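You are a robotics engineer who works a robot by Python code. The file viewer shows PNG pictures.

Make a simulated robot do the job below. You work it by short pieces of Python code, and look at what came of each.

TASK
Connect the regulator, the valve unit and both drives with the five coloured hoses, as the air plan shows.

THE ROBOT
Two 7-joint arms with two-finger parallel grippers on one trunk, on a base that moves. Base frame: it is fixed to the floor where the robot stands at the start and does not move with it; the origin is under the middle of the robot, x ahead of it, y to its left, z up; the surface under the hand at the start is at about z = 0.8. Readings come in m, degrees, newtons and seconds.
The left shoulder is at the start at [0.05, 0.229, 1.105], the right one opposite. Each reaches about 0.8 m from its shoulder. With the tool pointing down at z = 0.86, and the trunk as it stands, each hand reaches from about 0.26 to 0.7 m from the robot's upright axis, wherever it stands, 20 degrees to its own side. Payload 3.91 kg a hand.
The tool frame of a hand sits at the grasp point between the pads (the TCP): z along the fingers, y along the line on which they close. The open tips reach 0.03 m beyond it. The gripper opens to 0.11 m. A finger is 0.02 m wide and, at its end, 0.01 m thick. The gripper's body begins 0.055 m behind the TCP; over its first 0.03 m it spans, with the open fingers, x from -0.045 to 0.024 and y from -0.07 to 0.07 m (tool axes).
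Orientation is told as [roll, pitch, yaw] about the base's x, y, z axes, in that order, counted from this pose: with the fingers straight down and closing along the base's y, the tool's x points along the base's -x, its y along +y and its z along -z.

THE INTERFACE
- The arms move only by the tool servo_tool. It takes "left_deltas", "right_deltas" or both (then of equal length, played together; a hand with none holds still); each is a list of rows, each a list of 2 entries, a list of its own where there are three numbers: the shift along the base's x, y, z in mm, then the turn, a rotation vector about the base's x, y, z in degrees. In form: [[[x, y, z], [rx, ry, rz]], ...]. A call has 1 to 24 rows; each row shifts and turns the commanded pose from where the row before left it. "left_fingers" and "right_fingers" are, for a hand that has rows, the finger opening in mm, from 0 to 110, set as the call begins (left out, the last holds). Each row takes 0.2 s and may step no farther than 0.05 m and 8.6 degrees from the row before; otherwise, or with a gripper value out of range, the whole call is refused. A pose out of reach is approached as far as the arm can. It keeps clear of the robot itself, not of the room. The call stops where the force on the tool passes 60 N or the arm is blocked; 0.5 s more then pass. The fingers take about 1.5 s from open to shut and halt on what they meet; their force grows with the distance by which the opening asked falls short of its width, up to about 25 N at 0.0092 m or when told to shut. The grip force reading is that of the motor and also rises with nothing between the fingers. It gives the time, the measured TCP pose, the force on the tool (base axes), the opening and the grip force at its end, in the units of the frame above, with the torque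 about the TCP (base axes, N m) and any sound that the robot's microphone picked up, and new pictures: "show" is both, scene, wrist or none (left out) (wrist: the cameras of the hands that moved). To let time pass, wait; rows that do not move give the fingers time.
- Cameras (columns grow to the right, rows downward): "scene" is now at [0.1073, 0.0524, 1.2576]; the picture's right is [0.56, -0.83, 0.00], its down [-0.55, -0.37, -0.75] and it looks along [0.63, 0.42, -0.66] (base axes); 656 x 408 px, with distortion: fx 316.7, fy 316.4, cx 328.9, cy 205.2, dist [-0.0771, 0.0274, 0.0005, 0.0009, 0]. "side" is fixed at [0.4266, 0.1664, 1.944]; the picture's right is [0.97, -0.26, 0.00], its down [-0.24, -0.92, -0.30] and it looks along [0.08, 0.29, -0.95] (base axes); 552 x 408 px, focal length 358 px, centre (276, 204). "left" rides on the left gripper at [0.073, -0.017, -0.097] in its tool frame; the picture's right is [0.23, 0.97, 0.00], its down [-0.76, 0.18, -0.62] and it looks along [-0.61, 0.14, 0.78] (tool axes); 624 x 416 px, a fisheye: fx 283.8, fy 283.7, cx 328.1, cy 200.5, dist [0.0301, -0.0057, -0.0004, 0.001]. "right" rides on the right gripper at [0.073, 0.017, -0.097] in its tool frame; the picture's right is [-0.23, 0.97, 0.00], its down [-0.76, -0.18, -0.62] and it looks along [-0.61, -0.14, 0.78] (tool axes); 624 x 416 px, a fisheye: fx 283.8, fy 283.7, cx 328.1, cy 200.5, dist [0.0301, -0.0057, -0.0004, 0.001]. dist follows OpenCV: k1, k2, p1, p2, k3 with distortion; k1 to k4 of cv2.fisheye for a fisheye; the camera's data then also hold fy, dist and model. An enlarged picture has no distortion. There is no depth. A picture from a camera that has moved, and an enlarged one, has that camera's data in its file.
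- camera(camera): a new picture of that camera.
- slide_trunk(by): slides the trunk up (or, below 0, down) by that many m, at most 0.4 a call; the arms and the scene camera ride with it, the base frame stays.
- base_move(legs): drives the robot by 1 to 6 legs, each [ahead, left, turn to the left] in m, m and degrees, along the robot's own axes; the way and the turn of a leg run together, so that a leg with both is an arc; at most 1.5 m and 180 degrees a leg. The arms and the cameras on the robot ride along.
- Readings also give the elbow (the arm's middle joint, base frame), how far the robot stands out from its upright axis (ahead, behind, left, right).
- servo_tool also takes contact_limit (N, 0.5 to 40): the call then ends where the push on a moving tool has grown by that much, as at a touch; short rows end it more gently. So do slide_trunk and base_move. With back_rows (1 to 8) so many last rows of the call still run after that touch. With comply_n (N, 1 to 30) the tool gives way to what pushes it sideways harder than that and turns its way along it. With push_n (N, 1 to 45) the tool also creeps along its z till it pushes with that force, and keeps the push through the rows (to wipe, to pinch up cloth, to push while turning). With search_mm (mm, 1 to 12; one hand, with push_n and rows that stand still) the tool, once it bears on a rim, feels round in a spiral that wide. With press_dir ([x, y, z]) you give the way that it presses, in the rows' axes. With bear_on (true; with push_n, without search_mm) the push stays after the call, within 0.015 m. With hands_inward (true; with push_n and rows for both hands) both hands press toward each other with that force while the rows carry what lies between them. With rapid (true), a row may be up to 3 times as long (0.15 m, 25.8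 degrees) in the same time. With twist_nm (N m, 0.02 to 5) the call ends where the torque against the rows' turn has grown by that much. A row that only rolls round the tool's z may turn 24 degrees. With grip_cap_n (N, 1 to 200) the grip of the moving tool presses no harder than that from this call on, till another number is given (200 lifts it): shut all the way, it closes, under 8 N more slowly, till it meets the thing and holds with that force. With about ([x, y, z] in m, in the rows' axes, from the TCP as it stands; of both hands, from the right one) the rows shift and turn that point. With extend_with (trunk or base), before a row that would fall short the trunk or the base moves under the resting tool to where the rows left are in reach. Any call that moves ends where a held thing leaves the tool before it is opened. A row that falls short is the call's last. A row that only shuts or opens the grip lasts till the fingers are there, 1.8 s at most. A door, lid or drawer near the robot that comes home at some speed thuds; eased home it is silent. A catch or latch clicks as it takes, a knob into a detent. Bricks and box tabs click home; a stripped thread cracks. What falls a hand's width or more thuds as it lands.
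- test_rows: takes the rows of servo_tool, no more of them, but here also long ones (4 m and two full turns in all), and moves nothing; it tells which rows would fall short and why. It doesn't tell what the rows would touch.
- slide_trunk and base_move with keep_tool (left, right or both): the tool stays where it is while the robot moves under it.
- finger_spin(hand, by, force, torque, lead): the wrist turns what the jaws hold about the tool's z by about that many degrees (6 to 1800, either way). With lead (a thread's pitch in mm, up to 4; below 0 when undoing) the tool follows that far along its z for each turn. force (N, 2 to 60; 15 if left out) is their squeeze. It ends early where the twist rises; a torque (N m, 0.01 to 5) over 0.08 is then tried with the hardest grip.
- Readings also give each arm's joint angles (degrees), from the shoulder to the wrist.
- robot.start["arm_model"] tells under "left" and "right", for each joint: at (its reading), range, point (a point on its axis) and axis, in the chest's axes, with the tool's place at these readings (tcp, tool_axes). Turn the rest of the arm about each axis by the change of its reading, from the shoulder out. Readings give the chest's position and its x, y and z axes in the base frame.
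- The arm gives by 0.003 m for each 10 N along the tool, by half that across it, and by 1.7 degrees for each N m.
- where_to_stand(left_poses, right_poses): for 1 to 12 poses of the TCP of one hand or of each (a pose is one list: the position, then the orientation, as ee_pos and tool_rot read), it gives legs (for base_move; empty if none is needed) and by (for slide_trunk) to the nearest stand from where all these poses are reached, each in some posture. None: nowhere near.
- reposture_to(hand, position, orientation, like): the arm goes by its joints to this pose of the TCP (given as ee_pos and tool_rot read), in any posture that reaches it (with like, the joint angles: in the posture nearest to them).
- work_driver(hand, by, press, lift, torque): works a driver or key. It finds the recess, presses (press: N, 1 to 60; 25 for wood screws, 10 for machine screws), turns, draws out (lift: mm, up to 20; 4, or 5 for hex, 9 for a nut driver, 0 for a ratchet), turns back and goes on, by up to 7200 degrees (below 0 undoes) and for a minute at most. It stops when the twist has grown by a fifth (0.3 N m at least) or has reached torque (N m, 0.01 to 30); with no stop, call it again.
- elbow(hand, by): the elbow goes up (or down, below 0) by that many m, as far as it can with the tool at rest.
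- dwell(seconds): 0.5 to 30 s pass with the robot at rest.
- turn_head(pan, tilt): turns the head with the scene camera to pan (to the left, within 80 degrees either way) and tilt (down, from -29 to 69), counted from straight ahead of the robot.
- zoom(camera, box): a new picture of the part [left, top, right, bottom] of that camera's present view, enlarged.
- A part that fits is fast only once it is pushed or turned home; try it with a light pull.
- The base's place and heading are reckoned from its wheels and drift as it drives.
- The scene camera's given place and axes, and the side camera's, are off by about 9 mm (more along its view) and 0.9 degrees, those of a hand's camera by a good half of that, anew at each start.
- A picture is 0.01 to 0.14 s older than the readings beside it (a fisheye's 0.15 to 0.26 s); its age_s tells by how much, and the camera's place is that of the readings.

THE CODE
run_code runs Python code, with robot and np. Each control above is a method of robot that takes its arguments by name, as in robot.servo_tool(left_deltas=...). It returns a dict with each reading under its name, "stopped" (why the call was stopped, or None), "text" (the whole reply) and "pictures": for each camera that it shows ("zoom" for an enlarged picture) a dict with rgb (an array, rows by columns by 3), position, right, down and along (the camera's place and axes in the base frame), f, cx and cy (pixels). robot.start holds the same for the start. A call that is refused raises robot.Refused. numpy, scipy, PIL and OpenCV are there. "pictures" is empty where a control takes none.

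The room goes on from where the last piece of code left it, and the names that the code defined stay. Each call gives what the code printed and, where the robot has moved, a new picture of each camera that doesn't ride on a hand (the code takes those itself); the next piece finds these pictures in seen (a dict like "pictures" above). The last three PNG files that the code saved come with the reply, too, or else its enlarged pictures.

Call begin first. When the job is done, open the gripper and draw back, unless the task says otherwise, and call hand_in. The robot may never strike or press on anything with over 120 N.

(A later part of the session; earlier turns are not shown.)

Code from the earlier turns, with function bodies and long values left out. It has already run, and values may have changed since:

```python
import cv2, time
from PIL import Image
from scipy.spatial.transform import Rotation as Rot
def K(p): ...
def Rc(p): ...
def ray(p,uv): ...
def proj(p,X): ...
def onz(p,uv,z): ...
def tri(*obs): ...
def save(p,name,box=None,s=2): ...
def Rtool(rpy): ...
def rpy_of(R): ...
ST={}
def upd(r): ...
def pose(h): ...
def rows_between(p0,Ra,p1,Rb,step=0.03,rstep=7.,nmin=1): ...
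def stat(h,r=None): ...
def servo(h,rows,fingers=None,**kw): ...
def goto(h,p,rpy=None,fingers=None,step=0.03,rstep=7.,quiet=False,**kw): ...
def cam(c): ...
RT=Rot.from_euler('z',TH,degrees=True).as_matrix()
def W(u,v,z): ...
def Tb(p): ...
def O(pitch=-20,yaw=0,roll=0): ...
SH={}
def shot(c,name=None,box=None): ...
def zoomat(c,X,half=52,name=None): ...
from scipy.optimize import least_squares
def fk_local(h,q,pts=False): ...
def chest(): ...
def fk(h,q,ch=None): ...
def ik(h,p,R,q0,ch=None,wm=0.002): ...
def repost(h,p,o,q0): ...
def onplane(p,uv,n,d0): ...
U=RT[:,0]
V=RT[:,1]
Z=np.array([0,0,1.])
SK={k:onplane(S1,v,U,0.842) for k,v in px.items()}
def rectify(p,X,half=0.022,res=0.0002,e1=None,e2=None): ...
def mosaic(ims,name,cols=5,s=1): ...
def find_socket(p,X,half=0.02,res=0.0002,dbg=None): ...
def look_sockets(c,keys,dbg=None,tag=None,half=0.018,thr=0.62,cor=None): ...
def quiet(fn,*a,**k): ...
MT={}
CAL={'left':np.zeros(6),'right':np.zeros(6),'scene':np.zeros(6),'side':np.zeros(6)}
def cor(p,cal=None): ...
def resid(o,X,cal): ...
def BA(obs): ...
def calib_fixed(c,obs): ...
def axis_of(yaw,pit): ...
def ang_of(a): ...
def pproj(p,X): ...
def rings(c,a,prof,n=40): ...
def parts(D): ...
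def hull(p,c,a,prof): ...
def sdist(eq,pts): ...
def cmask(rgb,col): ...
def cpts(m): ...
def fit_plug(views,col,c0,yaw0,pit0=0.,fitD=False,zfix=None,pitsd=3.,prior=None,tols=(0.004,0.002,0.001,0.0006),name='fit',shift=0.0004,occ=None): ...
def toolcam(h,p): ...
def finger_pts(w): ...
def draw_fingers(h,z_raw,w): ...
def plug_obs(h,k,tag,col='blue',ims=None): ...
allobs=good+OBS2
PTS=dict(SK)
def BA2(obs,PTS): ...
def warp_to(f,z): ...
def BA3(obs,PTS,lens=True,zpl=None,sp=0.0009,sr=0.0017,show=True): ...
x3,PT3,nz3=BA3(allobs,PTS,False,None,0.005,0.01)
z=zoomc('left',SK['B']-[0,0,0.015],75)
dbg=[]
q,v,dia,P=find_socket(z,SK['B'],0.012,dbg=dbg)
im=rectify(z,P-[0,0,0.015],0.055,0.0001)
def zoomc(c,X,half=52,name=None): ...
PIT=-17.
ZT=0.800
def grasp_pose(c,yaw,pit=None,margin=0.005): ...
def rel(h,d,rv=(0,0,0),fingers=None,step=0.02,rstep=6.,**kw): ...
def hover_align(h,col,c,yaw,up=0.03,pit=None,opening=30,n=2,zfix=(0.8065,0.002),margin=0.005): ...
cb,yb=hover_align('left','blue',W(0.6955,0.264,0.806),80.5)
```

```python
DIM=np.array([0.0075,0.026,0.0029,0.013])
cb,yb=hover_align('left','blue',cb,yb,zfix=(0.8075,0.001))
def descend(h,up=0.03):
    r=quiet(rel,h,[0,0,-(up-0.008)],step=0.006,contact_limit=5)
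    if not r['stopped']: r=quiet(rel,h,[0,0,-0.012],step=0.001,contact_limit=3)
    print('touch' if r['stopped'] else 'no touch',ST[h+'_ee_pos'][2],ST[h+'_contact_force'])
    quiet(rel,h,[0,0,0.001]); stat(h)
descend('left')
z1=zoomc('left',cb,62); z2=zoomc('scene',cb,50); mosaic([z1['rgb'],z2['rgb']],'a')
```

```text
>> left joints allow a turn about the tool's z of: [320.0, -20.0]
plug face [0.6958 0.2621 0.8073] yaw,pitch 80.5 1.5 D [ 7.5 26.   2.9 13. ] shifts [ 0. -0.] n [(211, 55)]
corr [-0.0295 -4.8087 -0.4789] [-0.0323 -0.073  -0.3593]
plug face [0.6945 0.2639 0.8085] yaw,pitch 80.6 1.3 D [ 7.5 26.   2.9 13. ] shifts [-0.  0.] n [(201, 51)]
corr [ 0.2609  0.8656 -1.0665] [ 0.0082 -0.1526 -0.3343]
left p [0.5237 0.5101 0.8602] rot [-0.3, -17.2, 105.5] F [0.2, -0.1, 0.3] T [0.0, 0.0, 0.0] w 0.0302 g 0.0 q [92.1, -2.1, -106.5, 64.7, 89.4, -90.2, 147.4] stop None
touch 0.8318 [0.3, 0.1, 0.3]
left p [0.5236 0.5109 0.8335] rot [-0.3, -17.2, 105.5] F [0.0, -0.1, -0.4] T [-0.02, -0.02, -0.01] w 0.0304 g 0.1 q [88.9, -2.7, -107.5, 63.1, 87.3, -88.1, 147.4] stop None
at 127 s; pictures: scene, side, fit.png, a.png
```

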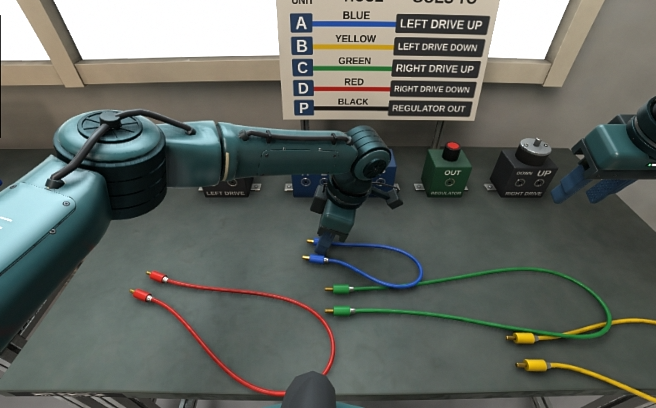

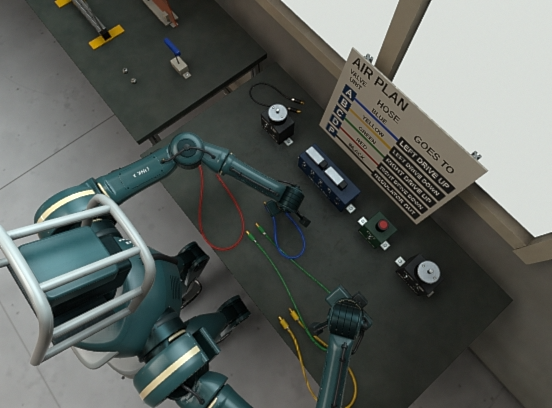

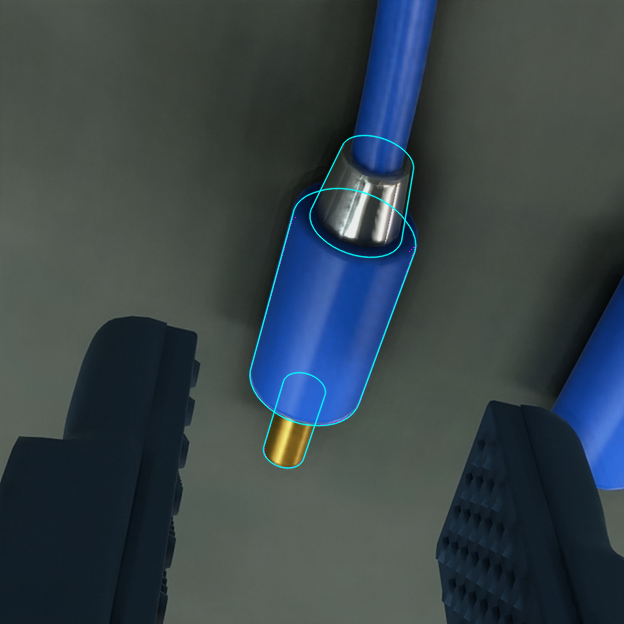

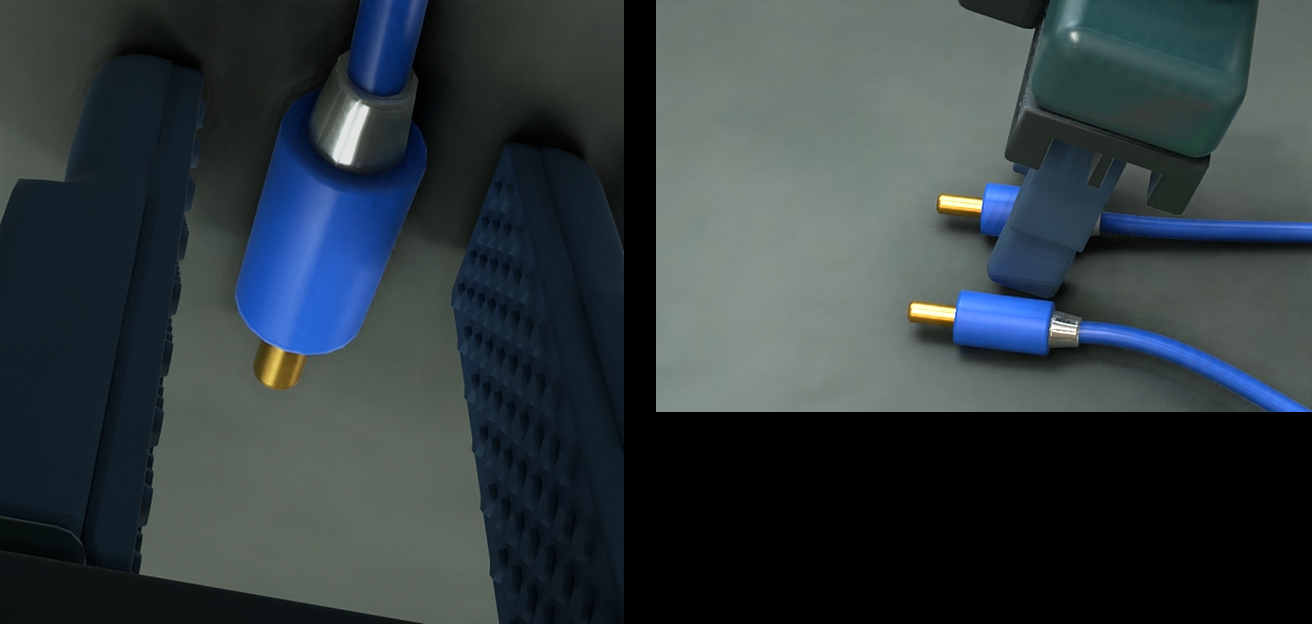

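```python
def grip(h,w): return servo(h,[[[0,0,0],[0,0,0]]],w)
c_,a_,_=fit_plug([z1],'blue',cb,yb,0,shift=1e-5,pitsd=3.,name=None)
print('in tool',z1['iR'].T@(c_-z1['ip'])*1000,z1['iR'].T@a_)
quiet(grip,'left',0); stat('left')
quiet(rel,'left',[0,0,0.035],step=0.007); stat('left')
HELD={}
def held_nominal(pit=None,margin=0.005):
    p,o=grasp_pose(np.array([0,0,0.8075]),0,pit,margin); R=Rtool(o); return R.T@(np.array([0,0,0.8075])-p),R.T@axis_of(0,0)
def measure_held(h,col,init=None,name='fit',half=52,tols=(0.003,0.0015,0.0008,0.0005)):
    ct,at=init or HELD[h]; tp,tR=pose(h); z=zoomc(h,tp+tR@(ct-0.003*at),half); tp,tR=z['ip'],z['iR']
    yw,pt=ang_of(tR@at)
    c,a,_=fit_plug([z],col,tp+tR@ct,yw,pt,shift=1e-5,pitsd=5.,tols=tols,name=name,prior=lambda c,a:np.array([(tR.T@a)[1]/0.02]))
    HELD[h]=(tR.T@(c-tp),tR.T@a); print('held face',HELD[h][0]*1000,'axis',HELD[h][1],'tip',(HELD[h][0]+DIM[3]*HELD[h][1])*1000); return z,c,a
print(held_nominal())
z,c_,a_=measure_held('left','blue',held_nominal())
```

```text
plug face [0.6963 0.263  0.8081] yaw,pitch 80.4 1.1 D [ 7.5 26.   2.9 13. ] shifts [-0. -0.] n [(173, 45)]
in tool [-14.6971  -0.3782  30.0485] [-0.9615  0.0026  0.2747]
left p [0.5236 0.5109 0.8335] rot [-0.3, -17.2, 105.5] F [0.1, -0.1, 0.3] T [0.01, 0.01, -0.03] w 0.0136 g 25.6 q [88.9, -2.7, -107.5, 63.1, 87.3, -88.1, 147.4] stop None
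left p [0.5247 0.5104 0.8682] rot [-0.3, -17.2, 105.5] F [0.3, -0.4, 0.5] T [-0.04, -0.01, 0.04] w 0.0136 g 24.8 q [92.1, -1.7, -105.0, 65.0, 88.7, -91.5, 147.4] stop None
(array([-0.015 , -0.    ,  0.0308]), array([-0.9563, -0.    ,  0.2924]))
plug face [0.6959 0.2542 0.8518] yaw,pitch 82.9 -0.4 D [ 7.5 26.   2.9 13. ] shifts [-0. -0.] n [(153, 24)]
held face [-7.5699 -2.1752 20.9071] axis [-0.9528  0.0433  0.3005] tip [-19.9563  -1.6125  24.8133]
at 129 s; pictures: scene, side, fit.png
```

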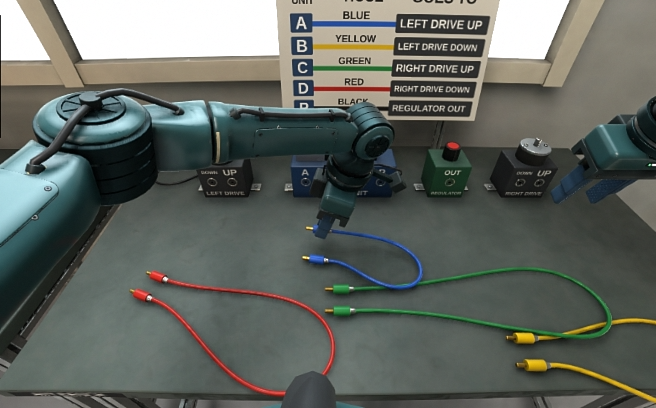

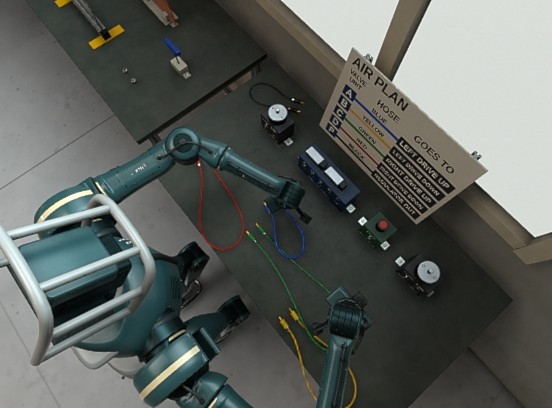

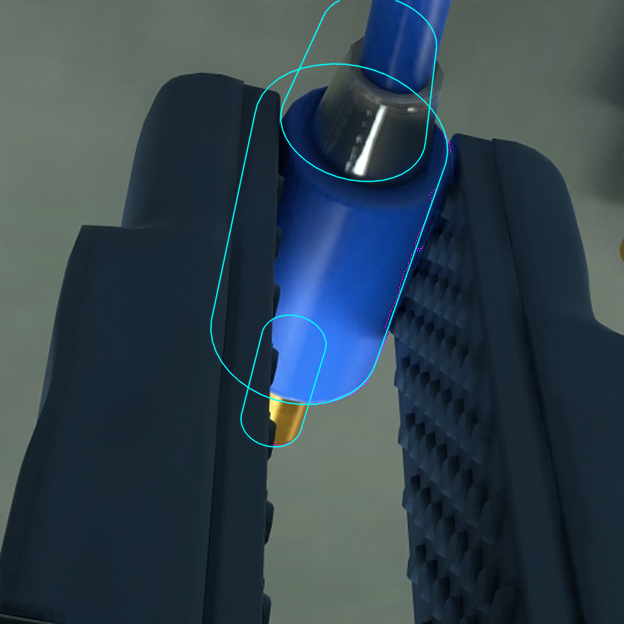

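```python
YF=-1.0
def measure_held(h,col,init=None,name='fit',half=52,tols=(0.002,0.001,0.0006),hsd=0.0005):
    ct,at=init or HELD[h]; tp,tR=pose(h); z=zoomc(h,tp+tR@(ct-0.003*at),half); tp,tR=z['ip'],z['iR']
    yw,pt=ang_of(tR@at); c0,a0=HELD0[h]; mid0=c0-0.015*a0; nrm=np.cross(a0,[0,1,0])
    def pr(c,a):
        m=tR.T@(c-0.015*a-tp); b=tR.T@a; return np.array([b[1]/0.012,(m[1]-YMID[h])/0.0003,(m-mid0)@nrm/hsd])
    c,a,_=quiet(fit_plug,[z],col,tp+tR@ct,yw,pt,shift=1e-5,pitsd=3.,tols=tols,name=name,prior=pr)
    HELD[h]=(tR.T@(c-tp),tR.T@a); print('held face',HELD[h][0]*1000,'axis',HELD[h][1],'tip',(HELD[h][0]+DIM[3]*HELD[h][1])*1000,'yaw,pitch %.1f %.1f'%ang_of(a)); return z,c,a
YMID={'left':-0.0003,'right':0.}
HELD0={'left':(np.array([-14.7,-0.38,30.05])/1000,np.array([-0.9615,0.0,0.2747]))}
z,c_,a_=measure_held('left','blue',HELD0['left'])
goto('left',W(0.735,0.275,0.875),O(PIT,YF),step=0.01,rstep=5)
save(shot('left'),'a')
```

```text
held face [-13.6969  -0.3595  29.9062] axis [-0.9619  0.0084  0.2733] tip [-26.2014  -0.2504  33.4592] yaw,pitch 80.9 1.3
>> left joints allow a turn about the tool's z of: [240.0, -100.0]
left p [0.5506 0.5597 0.8743] rot [-0.1, -16.9, 24.1] F [-0.5, 0.4, 0.5] T [-0.02, -0.01, 0.01] w 0.0139 g 25.2 q [95.2, 14.2, -106.1, 80.4, 81.3, -69.5, 69.0] stop None
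at 133 s; pictures: scene, side, fit.png, a.png
```

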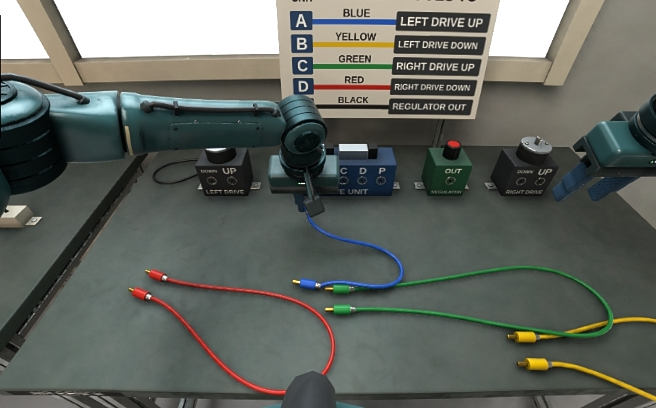

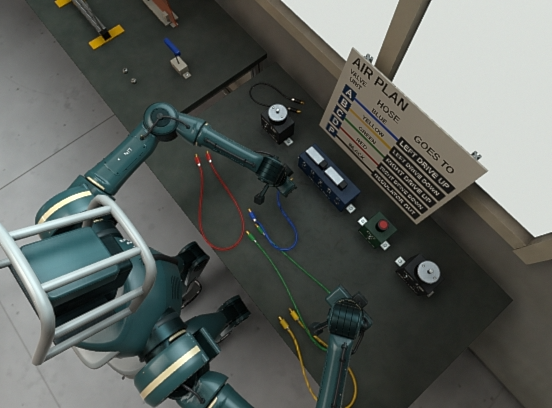

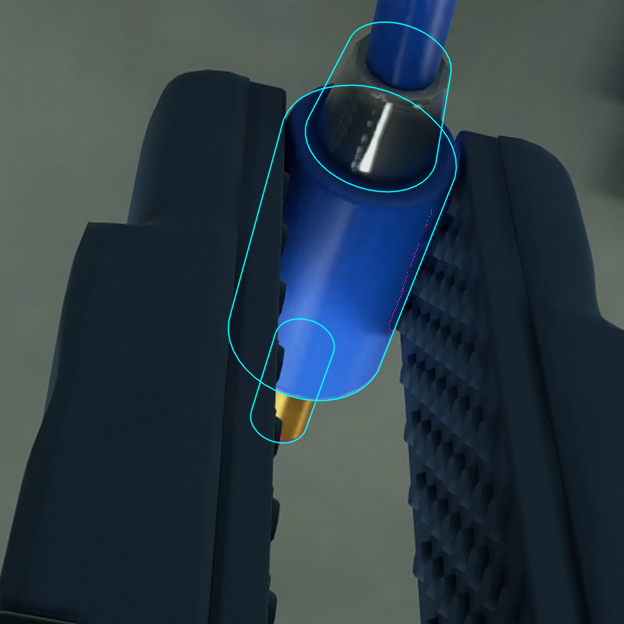

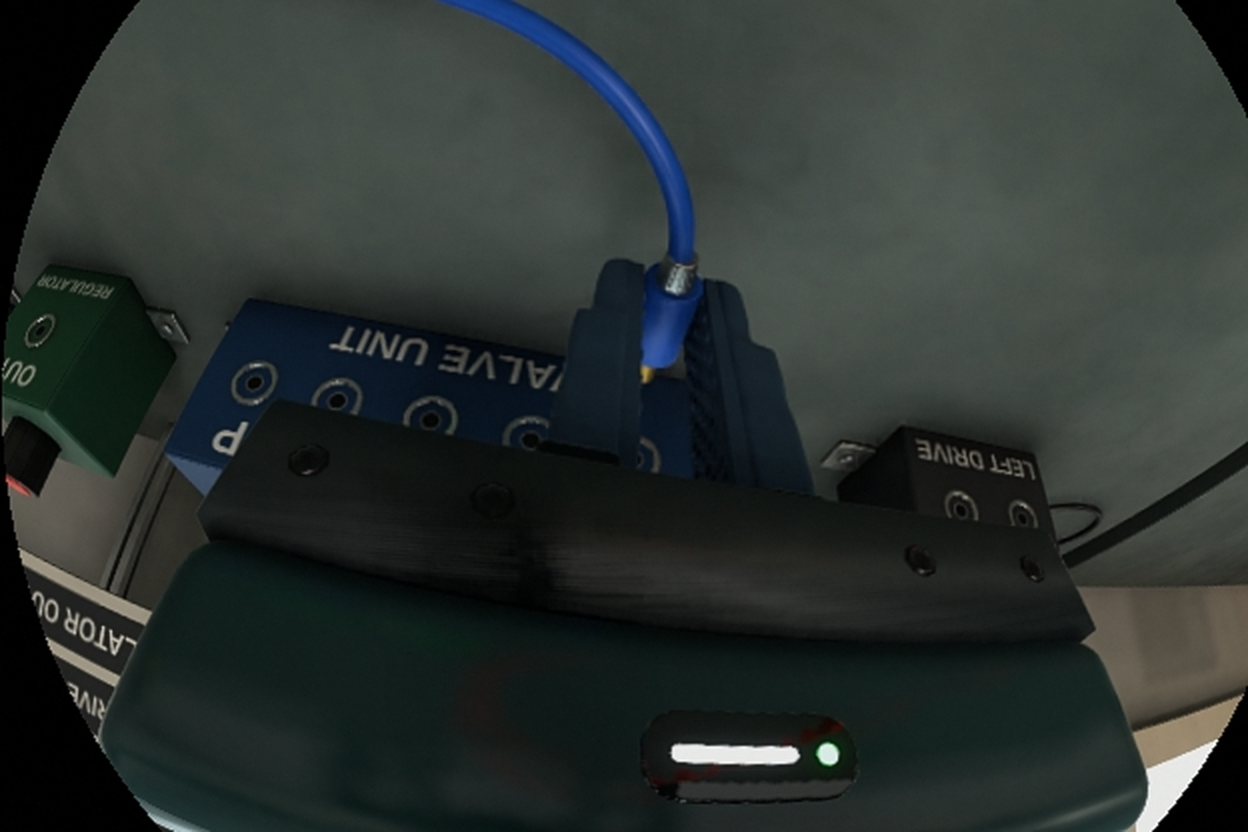

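```python
vs={'LD':0.4845,'LU':0.4405,'A':0.2822,'B':0.2426,'C':0.2030,'D':0.1634,'P':0.1238,'OUT':-0.0272,'RD':-0.1838,'RU':-0.2278}
for k in vs: SK[k]=W(0.8272+0.014*(vs[k]-0.15),vs[k],0.8455)
YF=-0.8
GROUP={'LD':0,'LU':0,'A':1,'B':1,'C':1,'D':1,'P':1,'OUT':2,'RD':3,'RU':3}
USED=set()
def locate(h,key,name='sock',half=0.012,tsd=0.003,rsd=0.012,keys=None):
    dbg=[]; ks=[k for k in (keys or SK) if abs(vs[k]-vs[key])<0.22 and k not in USED]
    out=look_sockets(h,ks,dbg,cor=cor,half=half,thr=0.72); f=shot(h); ip,iR=toolcam(h,f)
    out={k:o for k,o in out.items()}
    X0=SK[key]
    def T(x,X): return X0+x[:3]+Rot.from_rotvec(x[3:]).apply(X-X0)
    def fn(x):
        r=[resid(o,T(x,SK[k]),None)/(0.00012 if GROUP[k]==GROUP[key] else 0.0007) for k,o in out.items()]
        r=np.concatenate(r) if r else np.zeros(0); r=np.sign(r)*np.sqrt(9*np.log1p(r*r/9))
        return np.r_[r,x[:3]/tsd,x[3:]/rsd]
    def fn0(x): return np.r_[np.concatenate([resid(o,T(x,SK[k]),None)/0.0007 for k,o in out.items()]+[np.zeros(0)]),x[:3]/tsd,x[3:]/rsd]
    s=least_squares(fn,least_squares(fn0,np.zeros(6),x_scale=0.001).x,x_scale=0.001); x=s.x
    sd=np.sqrt(np.diag(RT.T@np.linalg.inv(s.jac.T@s.jac)[:3,:3]@RT))
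    print('locate',key,'shift',(Tb(x[:3])*1000).round(1),'sd',(sd*1000).round(1),'rot',np.degrees(Tb(x[3:])).round(2),{k:(resid(o,T(x,SK[k]),None)*1000).round(2).tolist() for k,o in out.items()})
    if name and dbg: mosaic(dbg,name,cols=10,s=1.3)
    return T(x,X0),Rot.from_rotvec(x[3:]).as_matrix(),ip,iR
def tip_t(h): return HELD[h][0]+DIM[3]*HELD[h][1]
def R_for(h,n,Rnow):
    "smallest turn that lays the held axis along n, with the closing line level"
    at=HELD[h][1]; y=np.array([0,1.,0]); y=y-at*(y@at); y/=np.linalg.norm(y); A=np.c_[at,y,np.cross(at,y)]
    yw=np.cross(Z,n); yw/=np.linalg.norm(yw); B=np.c_[n,yw,np.cross(n,yw)]; return B@A.T
def pre_pose(h,key,gap,side=0.,up=0.):
    n=axis_of(np.radians(YF),0); R=R_for(h,n,None); return SK[key]-gap*n+side*V+up*Z-R@tip_t(h),R
def overlay(h,X,Rs,name='ov',half=52):
    z=zoomc(h,X-0.004*U,half); im=np.clip(255*(z['rgb']/255.)**0.7,0,255).astype(np.uint8); n=Rs@axis_of(np.radians(YF),0)
    for r in(0.0035,0.0084,0.0106): cv2.polylines(im,[(pproj(z,rings(X,n,[(0,r)]))*16).astype(np.int32)],True,(255,0,0),1,cv2.LINE_AA,4)
    c=z['ip']+z['iR']@HELD[h][0]; a=z['iR']@HELD[h][1]
    for k in('body','pin'): cv2.polylines(im,[(hull(z,c,a,parts(DIM)[k])[0]*16).astype(np.int32)],True,(0,255,255),1,cv2.LINE_AA,4)
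    if name: Image.fromarray(im).resize((936,936),Image.LANCZOS).save(name+'.png')
    return im
def offs(h,X,ip,iR): return X-(ip+iR@tip_t(h))
measure_held('left','blue',name=None)
p,R=pre_pose('left','A',0.012,-0.008); goto('left',p,R,step=0.008)
measure_held('left','blue',name=None)
X,Rs,ip,iR=locate('left','A'); print('tip->socket',Tb(offs('left',X,ip,iR))*1000); _=overlay('left',X,Rs)
```

```text
held face [-13.5991  -0.2414  29.8345] axis [-0.9618  0.0045  0.2738] tip [-26.1021  -0.1827  33.3936] yaw,pitch -0.6 1.2
>> left joints allow a turn about the tool's z of: [230.0, -110.0]
left p [0.5923 0.5795 0.872 ] rot [0.0, -15.9, 24.0] F [0.3, 0.5, -0.8] T [0.04, 0.01, -0.02] w 0.0135 g 24.2 q [92.9, 9.1, -105.2, 64.5, 85.4, -69.0, 57.5] stop None
held face [-13.4938  -0.3676  29.6313] axis [-0.9636  0.002   0.267 ] tip [-26.0207  -0.3418  33.1026] yaw,pitch -0.9 0.4
locate A shift [-1.2 -0.9  1.5] sd [0.3 0.1 0.2] rot [-0.21  0.   -0.1 ] {'LD': [0.24, 0.08], 'LU': [0.36, 0.09], 'A': [-0.08, -0.03], 'B': [0.04, 0.02], 'C': [0.05, 0.03], 'D': [0.01, -0.01], 'P': [-0.05, -0.01]}
tip->socket [11.2341  7.688   0.3402]
at 135 s; pictures: scene, side, sock.png, ov.png
```

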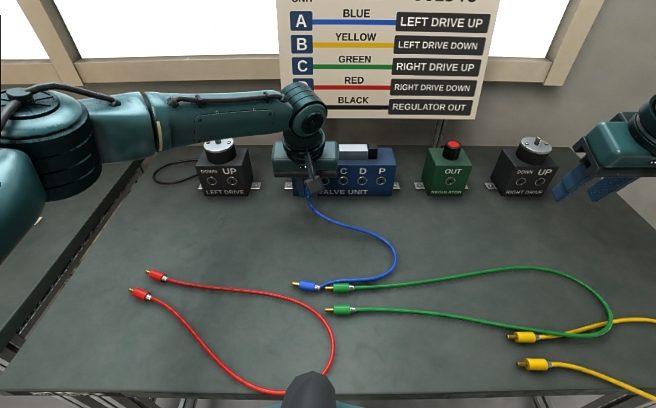

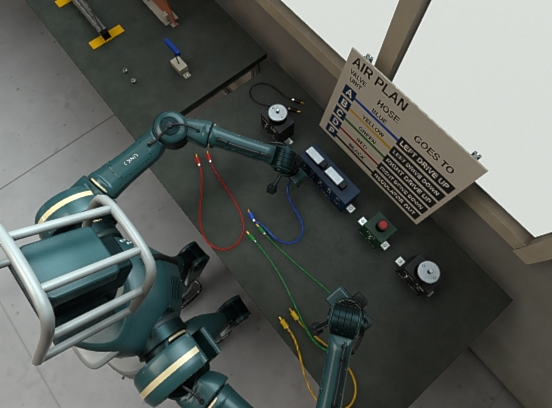

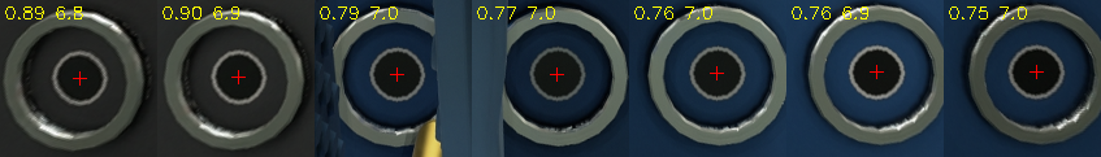

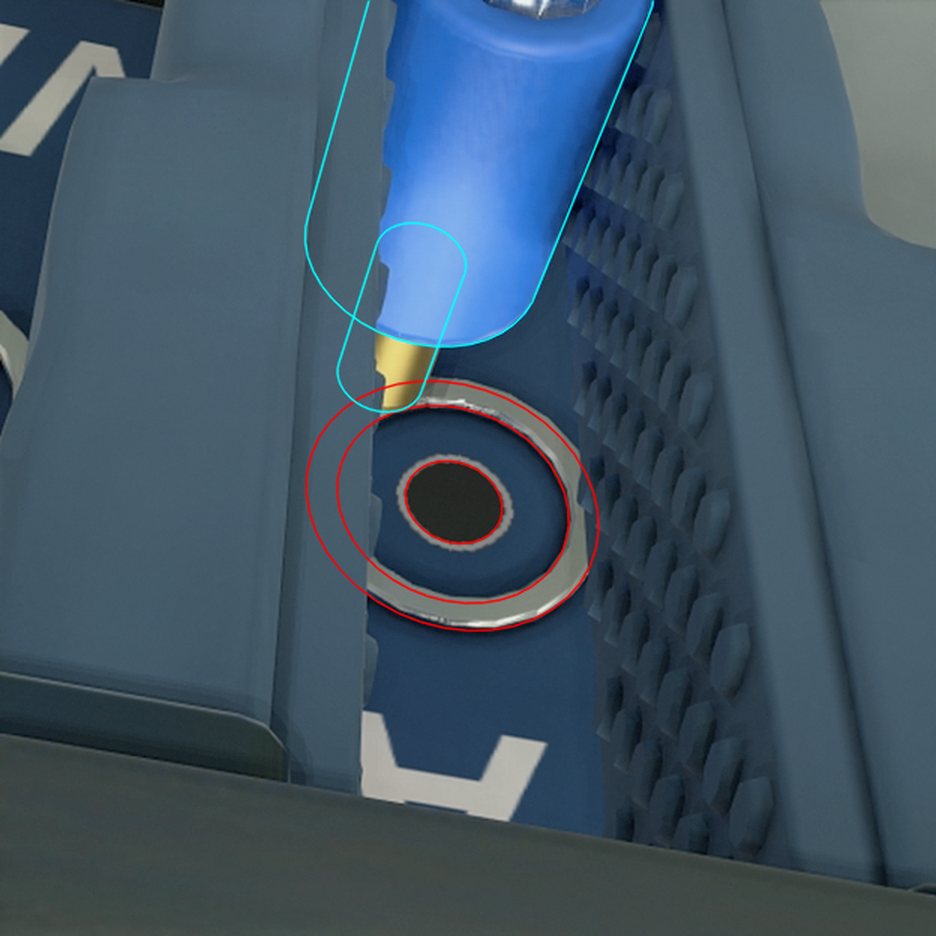

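```python
NF=axis_of(np.radians(YF),0)
d=offs('left',X,ip,iR)-0.003*NF; quiet(rel,'left',d,step=0.004)
for i in range(3):
    X,Rs,ip,iR=locate('left','A',keys=['B','C','D','P','LU','LD'],name=None); o=offs('left',X,ip,iR); print('tip->socket',Tb(o)*1000)
    lat=o-NF*(o@NF)
    if np.linalg.norm(lat)<0.0004: break
    quiet(rel,'left',lat)
im1=overlay('left',X,Rs,None)
r=rel('left',NF*0.010,step=0.001,contact_limit=4); stat('left')
X,Rs,ip,iR=locate('left','A',keys=['B','C','D','P','LU','LD'],name=None); o=offs('left',X,ip,iR); print('tip->socket',Tb(o)*1000)
im2=overlay('left',X,Rs,None); mosaic([im1,im2],'a',s=1.3)
```

```text
locate A shift [-1.5 -0.5  0.5] sd [0.3 0.1 0.3] rot [-0.22  0.   -0.09] {'B': [-0.02, 0.0], 'C': [0.02, -0.0], 'D': [0.03, -0.0], 'P': [-0.02, 0.01], 'LU': [0.09, 0.05], 'LD': [-0.02, 0.03]}
tip->socket [ 3.1495  1.0937 -1.363 ]
locate A shift [-1.9  1.3 -0.2] sd [0.3 0.1 0.3] rot [-0.09  0.   -0.12] {'B': [-0.03, -0.0], 'C': [0.02, -0.01], 'D': [0.03, 0.02], 'P': [-0.03, -0.0], 'LU': [0.1, 0.07], 'LD': [-0.04, 0.05]}
tip->socket [ 3.2153  0.3794 -0.2256]
locate A shift [-1.9  0.1  0. ] sd [0.3 0.1 0.3] rot [-0.09  0.   -0.11] {'B': [-0.02, -0.01], 'C': [0.01, 0.0], 'D': [0.02, -0.0], 'P': [-0.02, 0.01], 'LU': [0.09, 0.06], 'LD': [-0.05, 0.07]}
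tip->socket [ 3.3041 -0.8516  0.1741]
>> left joints allow a turn about the tool's z of: [220.0, -120.0] | stopped in row 8 (left hand): the force on the tool changed by as much as was asked; the commanded pose now lies on the row's line, as far along as the tool got
left p [0.6004 0.592  0.8706] rot [0.0, -16.0, 24.1] F [-0.4, -0.8, -0.2] T [-0.03, -0.02, 0.06] w 0.0135 g 25.2 q [92.0, 8.6, -104.4, 60.5, 85.7, -69.0, 54.0] stop stopped in row 8 (left hand): the force on the tool changed by as much as was asked; the commanded pose now lies on the row's line, as far along as the tool got
locate A shift [-1.1 -1.   1.4] sd [0.3 0.1 0.3] rot [-0.22  0.    0.01] {'B': [-0.03, -0.02], 'C': [0.04, 0.03], 'D': [0.01, -0.0], 'P': [-0.02, -0.01], 'LU': [0.1, 0.04], 'LD': [-0.01, 0.03]}
tip->socket [-2.0948  0.0887 -0.0895]
at 140 s; pictures: scene, side, a.png
```

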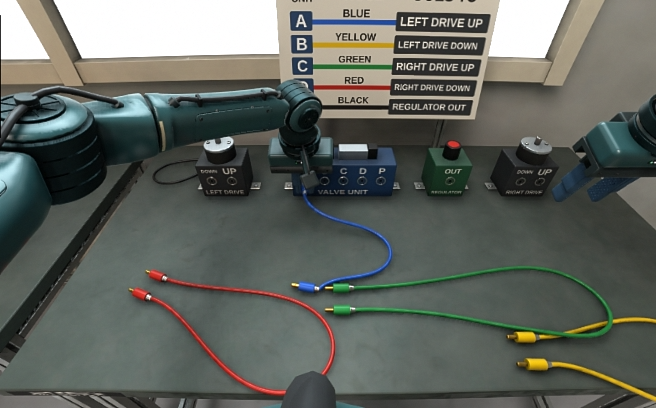

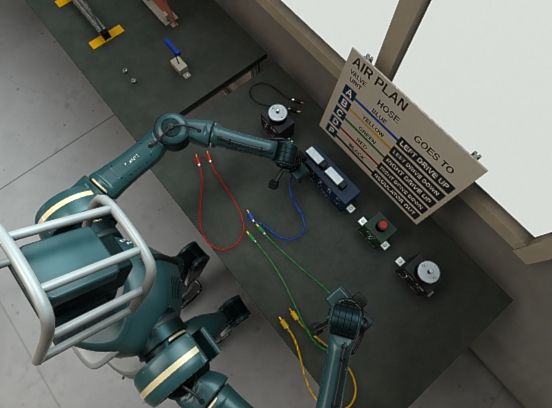

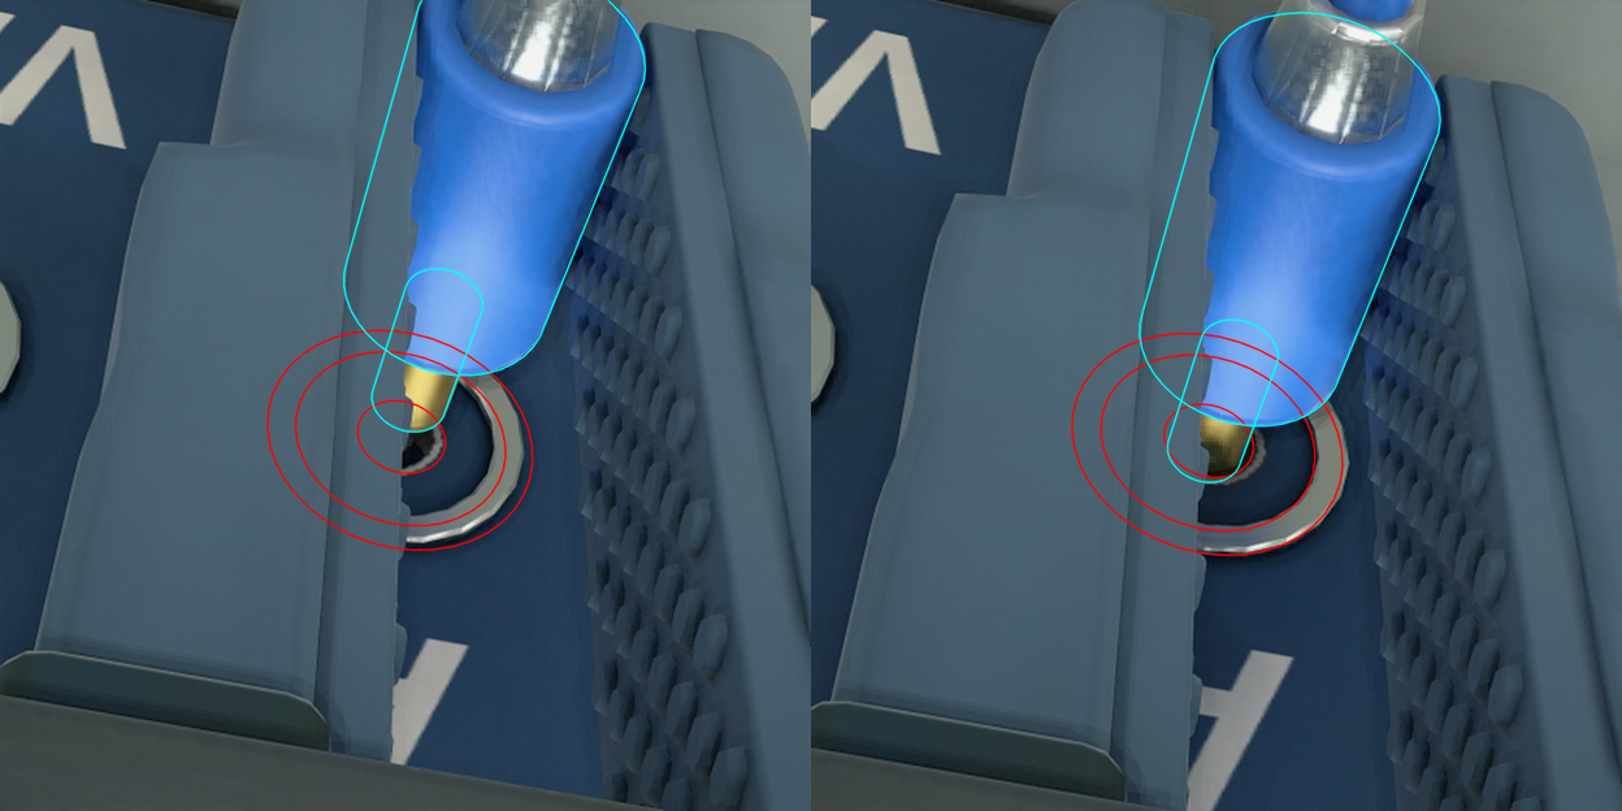

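```python
def depth(h,key,col,keys=None,name=None):
    ks=keys or [k for k in SK if k!=key]
    X,Rs,ip,iR=quiet(locate,h,key,keys=ks,name=None); o=offs(h,X,ip,iR); print('tip->socket',(Tb(o)*1000).round(1),'F',Tb(ST[h+'_contact_force']).round(1)); return X,Rs,o
r=rel('left',NF*0.014,step=0.001,contact_limit=12); stat('left')
X,Rs,o=depth('left','A','blue'); overlay('left',X,Rs,'a');
```

```text
>> left joints allow a turn about the tool's z of: [220.0, -120.0] | stopped in row 14 (left hand): the force on the tool changed by as much as was asked; the commanded pose now lies on the row's line, as far along as the tool got
left p [0.6089 0.5962 0.8708] rot [0.2, -15.4, 24.2] F [-4.4, -2.2, 2.5] T [0.0, 0.0, 0.04] w 0.0135 g 24.7 q [91.3, 7.0, -103.7, 56.4, 86.3, -69.7, 51.3] stop stopped in row 14 (left hand): the force on the tool changed by as much as was asked; the commanded pose now lies on the row's line, as far along as the tool got
tip->socket [-9.6  0.  -0.1] F [-4.9 -0.1  2.5]
at 143 s; pictures: scene, side, a.png
```

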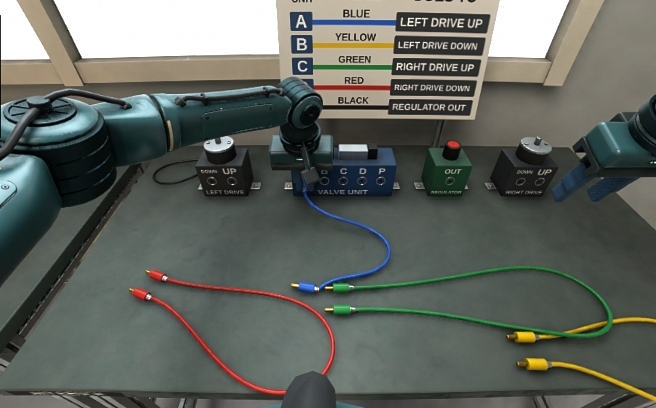

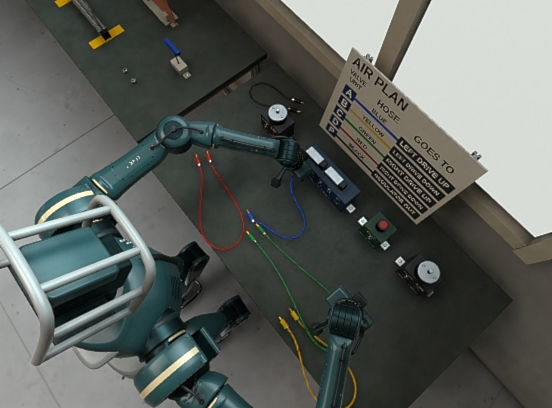

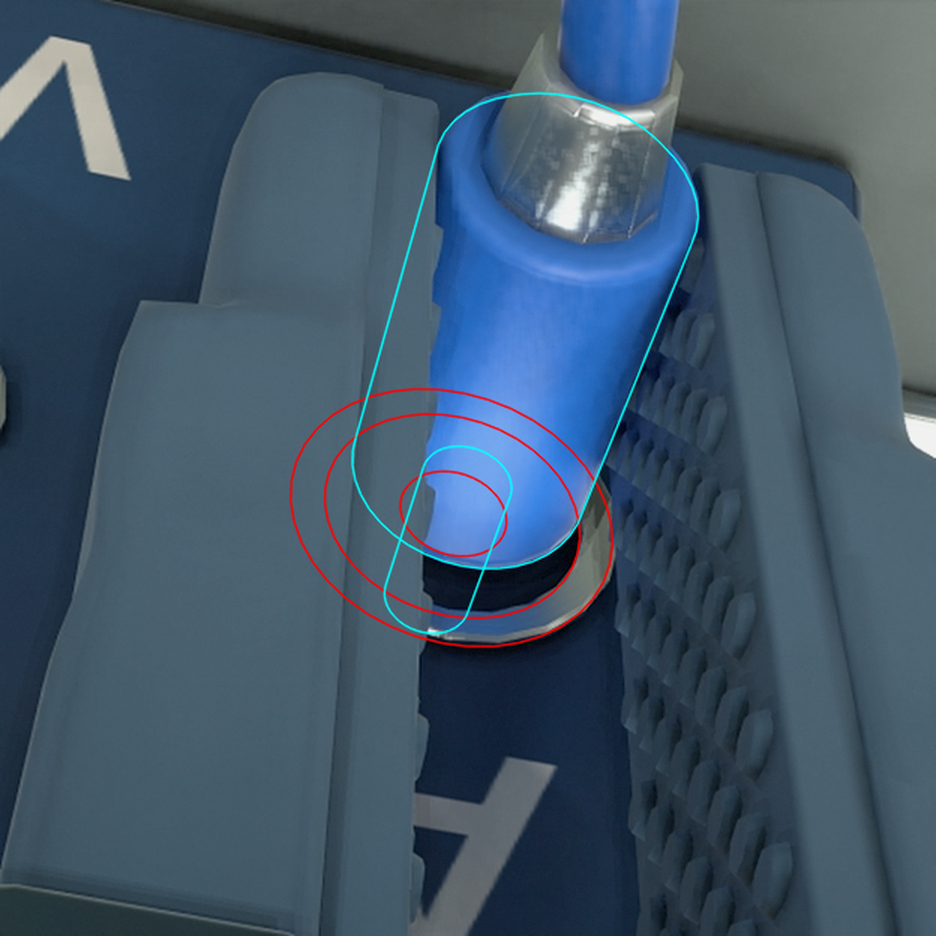

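```python
r=rel('left',NF*0.010,step=0.001,contact_limit=17); stat('left')
X,Rs,o=depth('left','A','blue'); overlay('left',X,Rs,'a');
```

```text
>> left joints allow a turn about the tool's z of: [220.0, -120.0] | heard: snap
left p [0.6123 0.5996 0.8717] rot [0.2, -15.1, 23.6] F [-14.7, -3.4, 3.2] T [-0.01, 0.19, 0.09] w 0.0135 g 24.9 q [90.8, 5.8, -103.1, 53.3, 86.9, -70.2, 48.9] stop None
tip->socket [-14.1   0.    0.1] F [-14.8   3.1   3.2]
at 145 s; pictures: scene, side, a.png
```

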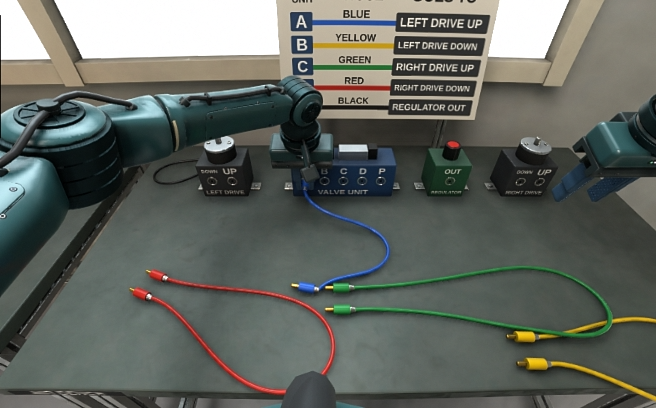

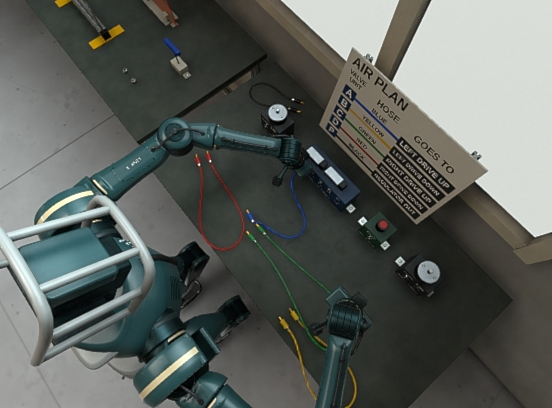

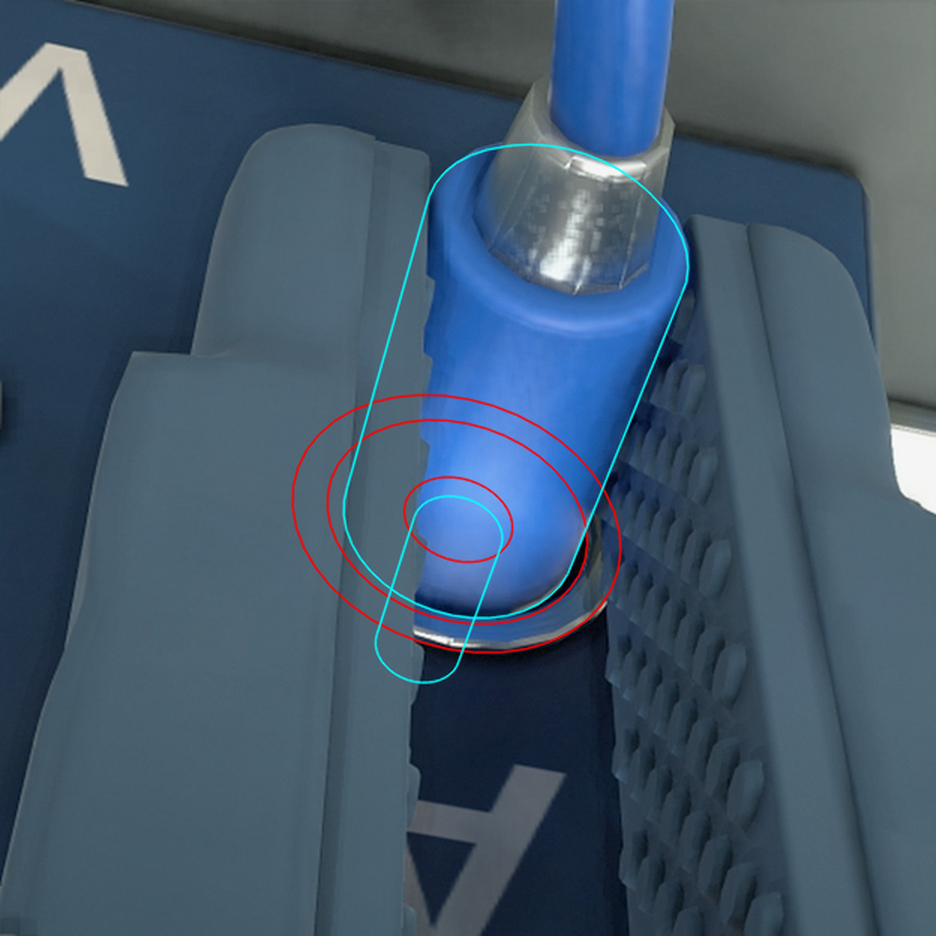

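```python
def force(h): upd(robot.dwell(seconds=0.5)); return Tb(ST[h+'_contact_force'])
def pull_test(h,key,col):
    F=force(h); log=[F[0]]
    for i in range(12):
        if F[0]>3.0: break
        st=float(np.clip((3.8-F[0])*0.00028,0.0006,0.004)); quiet(rel,h,-NF*st,step=0.002); F=force(h); log.append(F[0])
    print('pull',np.round(log,1)); X,Rs,o=depth(h,key,col)
    quiet(rel,h,NF*max(F[0],0)*0.0003); print('rest',force(h)); return o
o=pull_test('left','A','blue')
```

```text
pull [-14.4  -5.8  -0.3   2.8   4.8]
tip->socket [-14.2   0.   -0.1] F [ 4.8 -0.9  2.3]
rest [ 2.1991 -0.2531  2.6   ]
at 150 s; pictures: scene, side, 482_zoom.png, 483_zoom.png, 484_zoom.png
```

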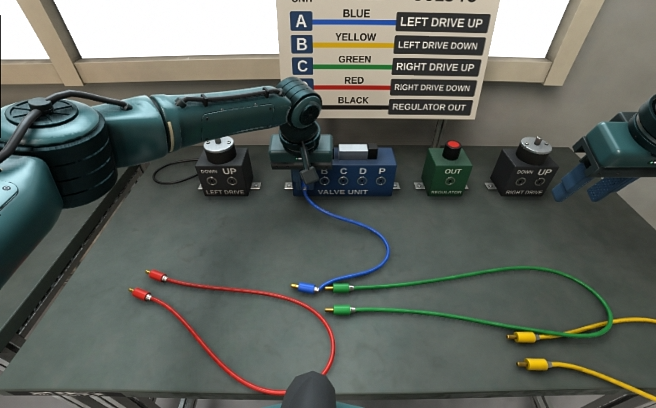

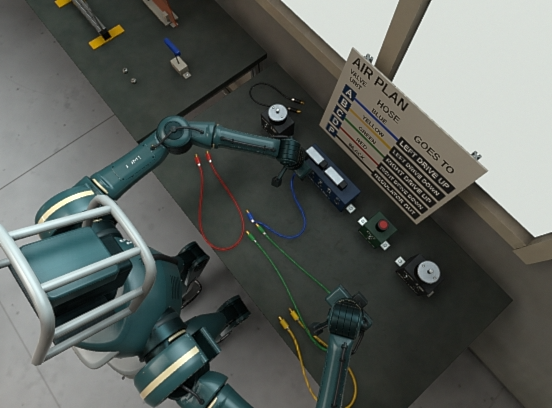

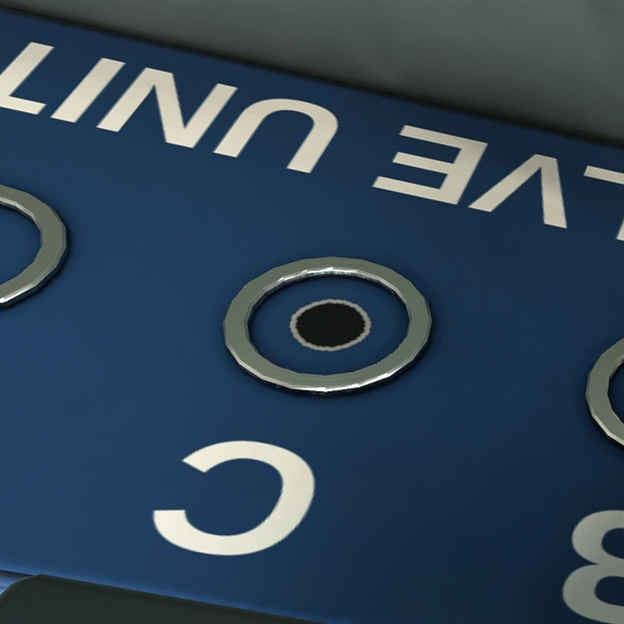

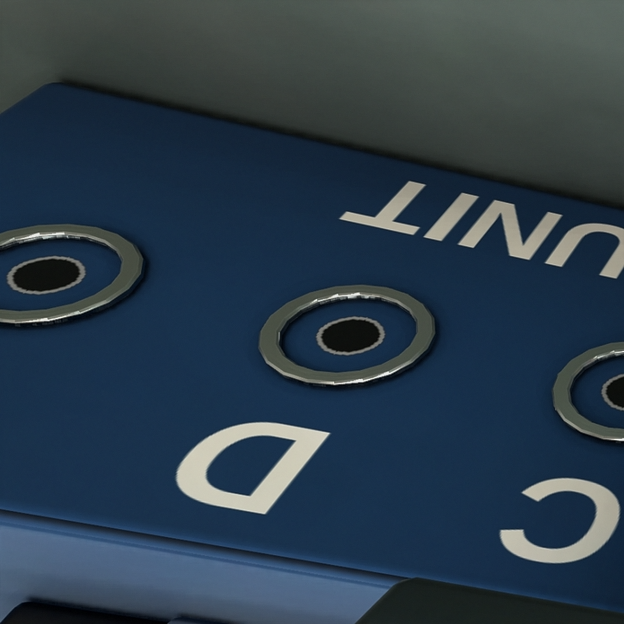

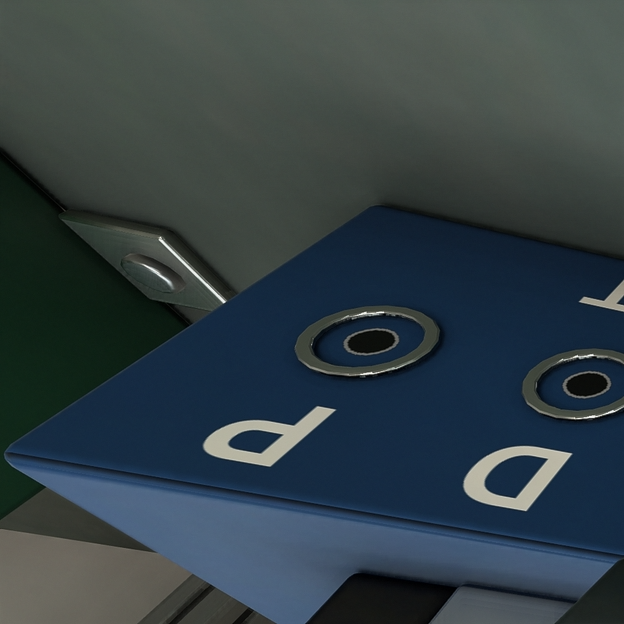

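```python
def release(h,key,w=26):
    quiet(grip,h,w); r=rel(h,-0.012*NF+0.035*Z,step=0.006,contact_limit=5); 
    if not r['stopped']: r=quiet(rel,h,-0.05*NF+0.02*Z)
    USED.add(key); stat(h)
release('left','A')
sc=cor(shot('scene')); print(Tb(onz(sc,(292,282),0.8075)),Tb(onz(sc,(320,287),0.8075)))
z1=zoomc('scene',W(0.60,0.26,0.8075),55); z2=zoomc('left',SK['A']-0.015*U,60); mosaic([z1['rgb'],z2['rgb']],'a',s=1.2)
```

```text
>> left joints allow a turn about the tool's z of: [220.0, -120.0]
left p [0.5544 0.5723 0.9236] rot [0.0, -15.8, 23.7] F [0.4, 1.1, 0.0] T [0.01, -0.03, 0.0] w 0.0259 g 0.2 q [98.9, 15.5, -102.4, 78.5, 86.2, -74.7, 63.6] stop None
[0.6008 0.2991 0.8075] [0.5904 0.2516 0.8075]
at 155 s; pictures: scene, side, a.png
```

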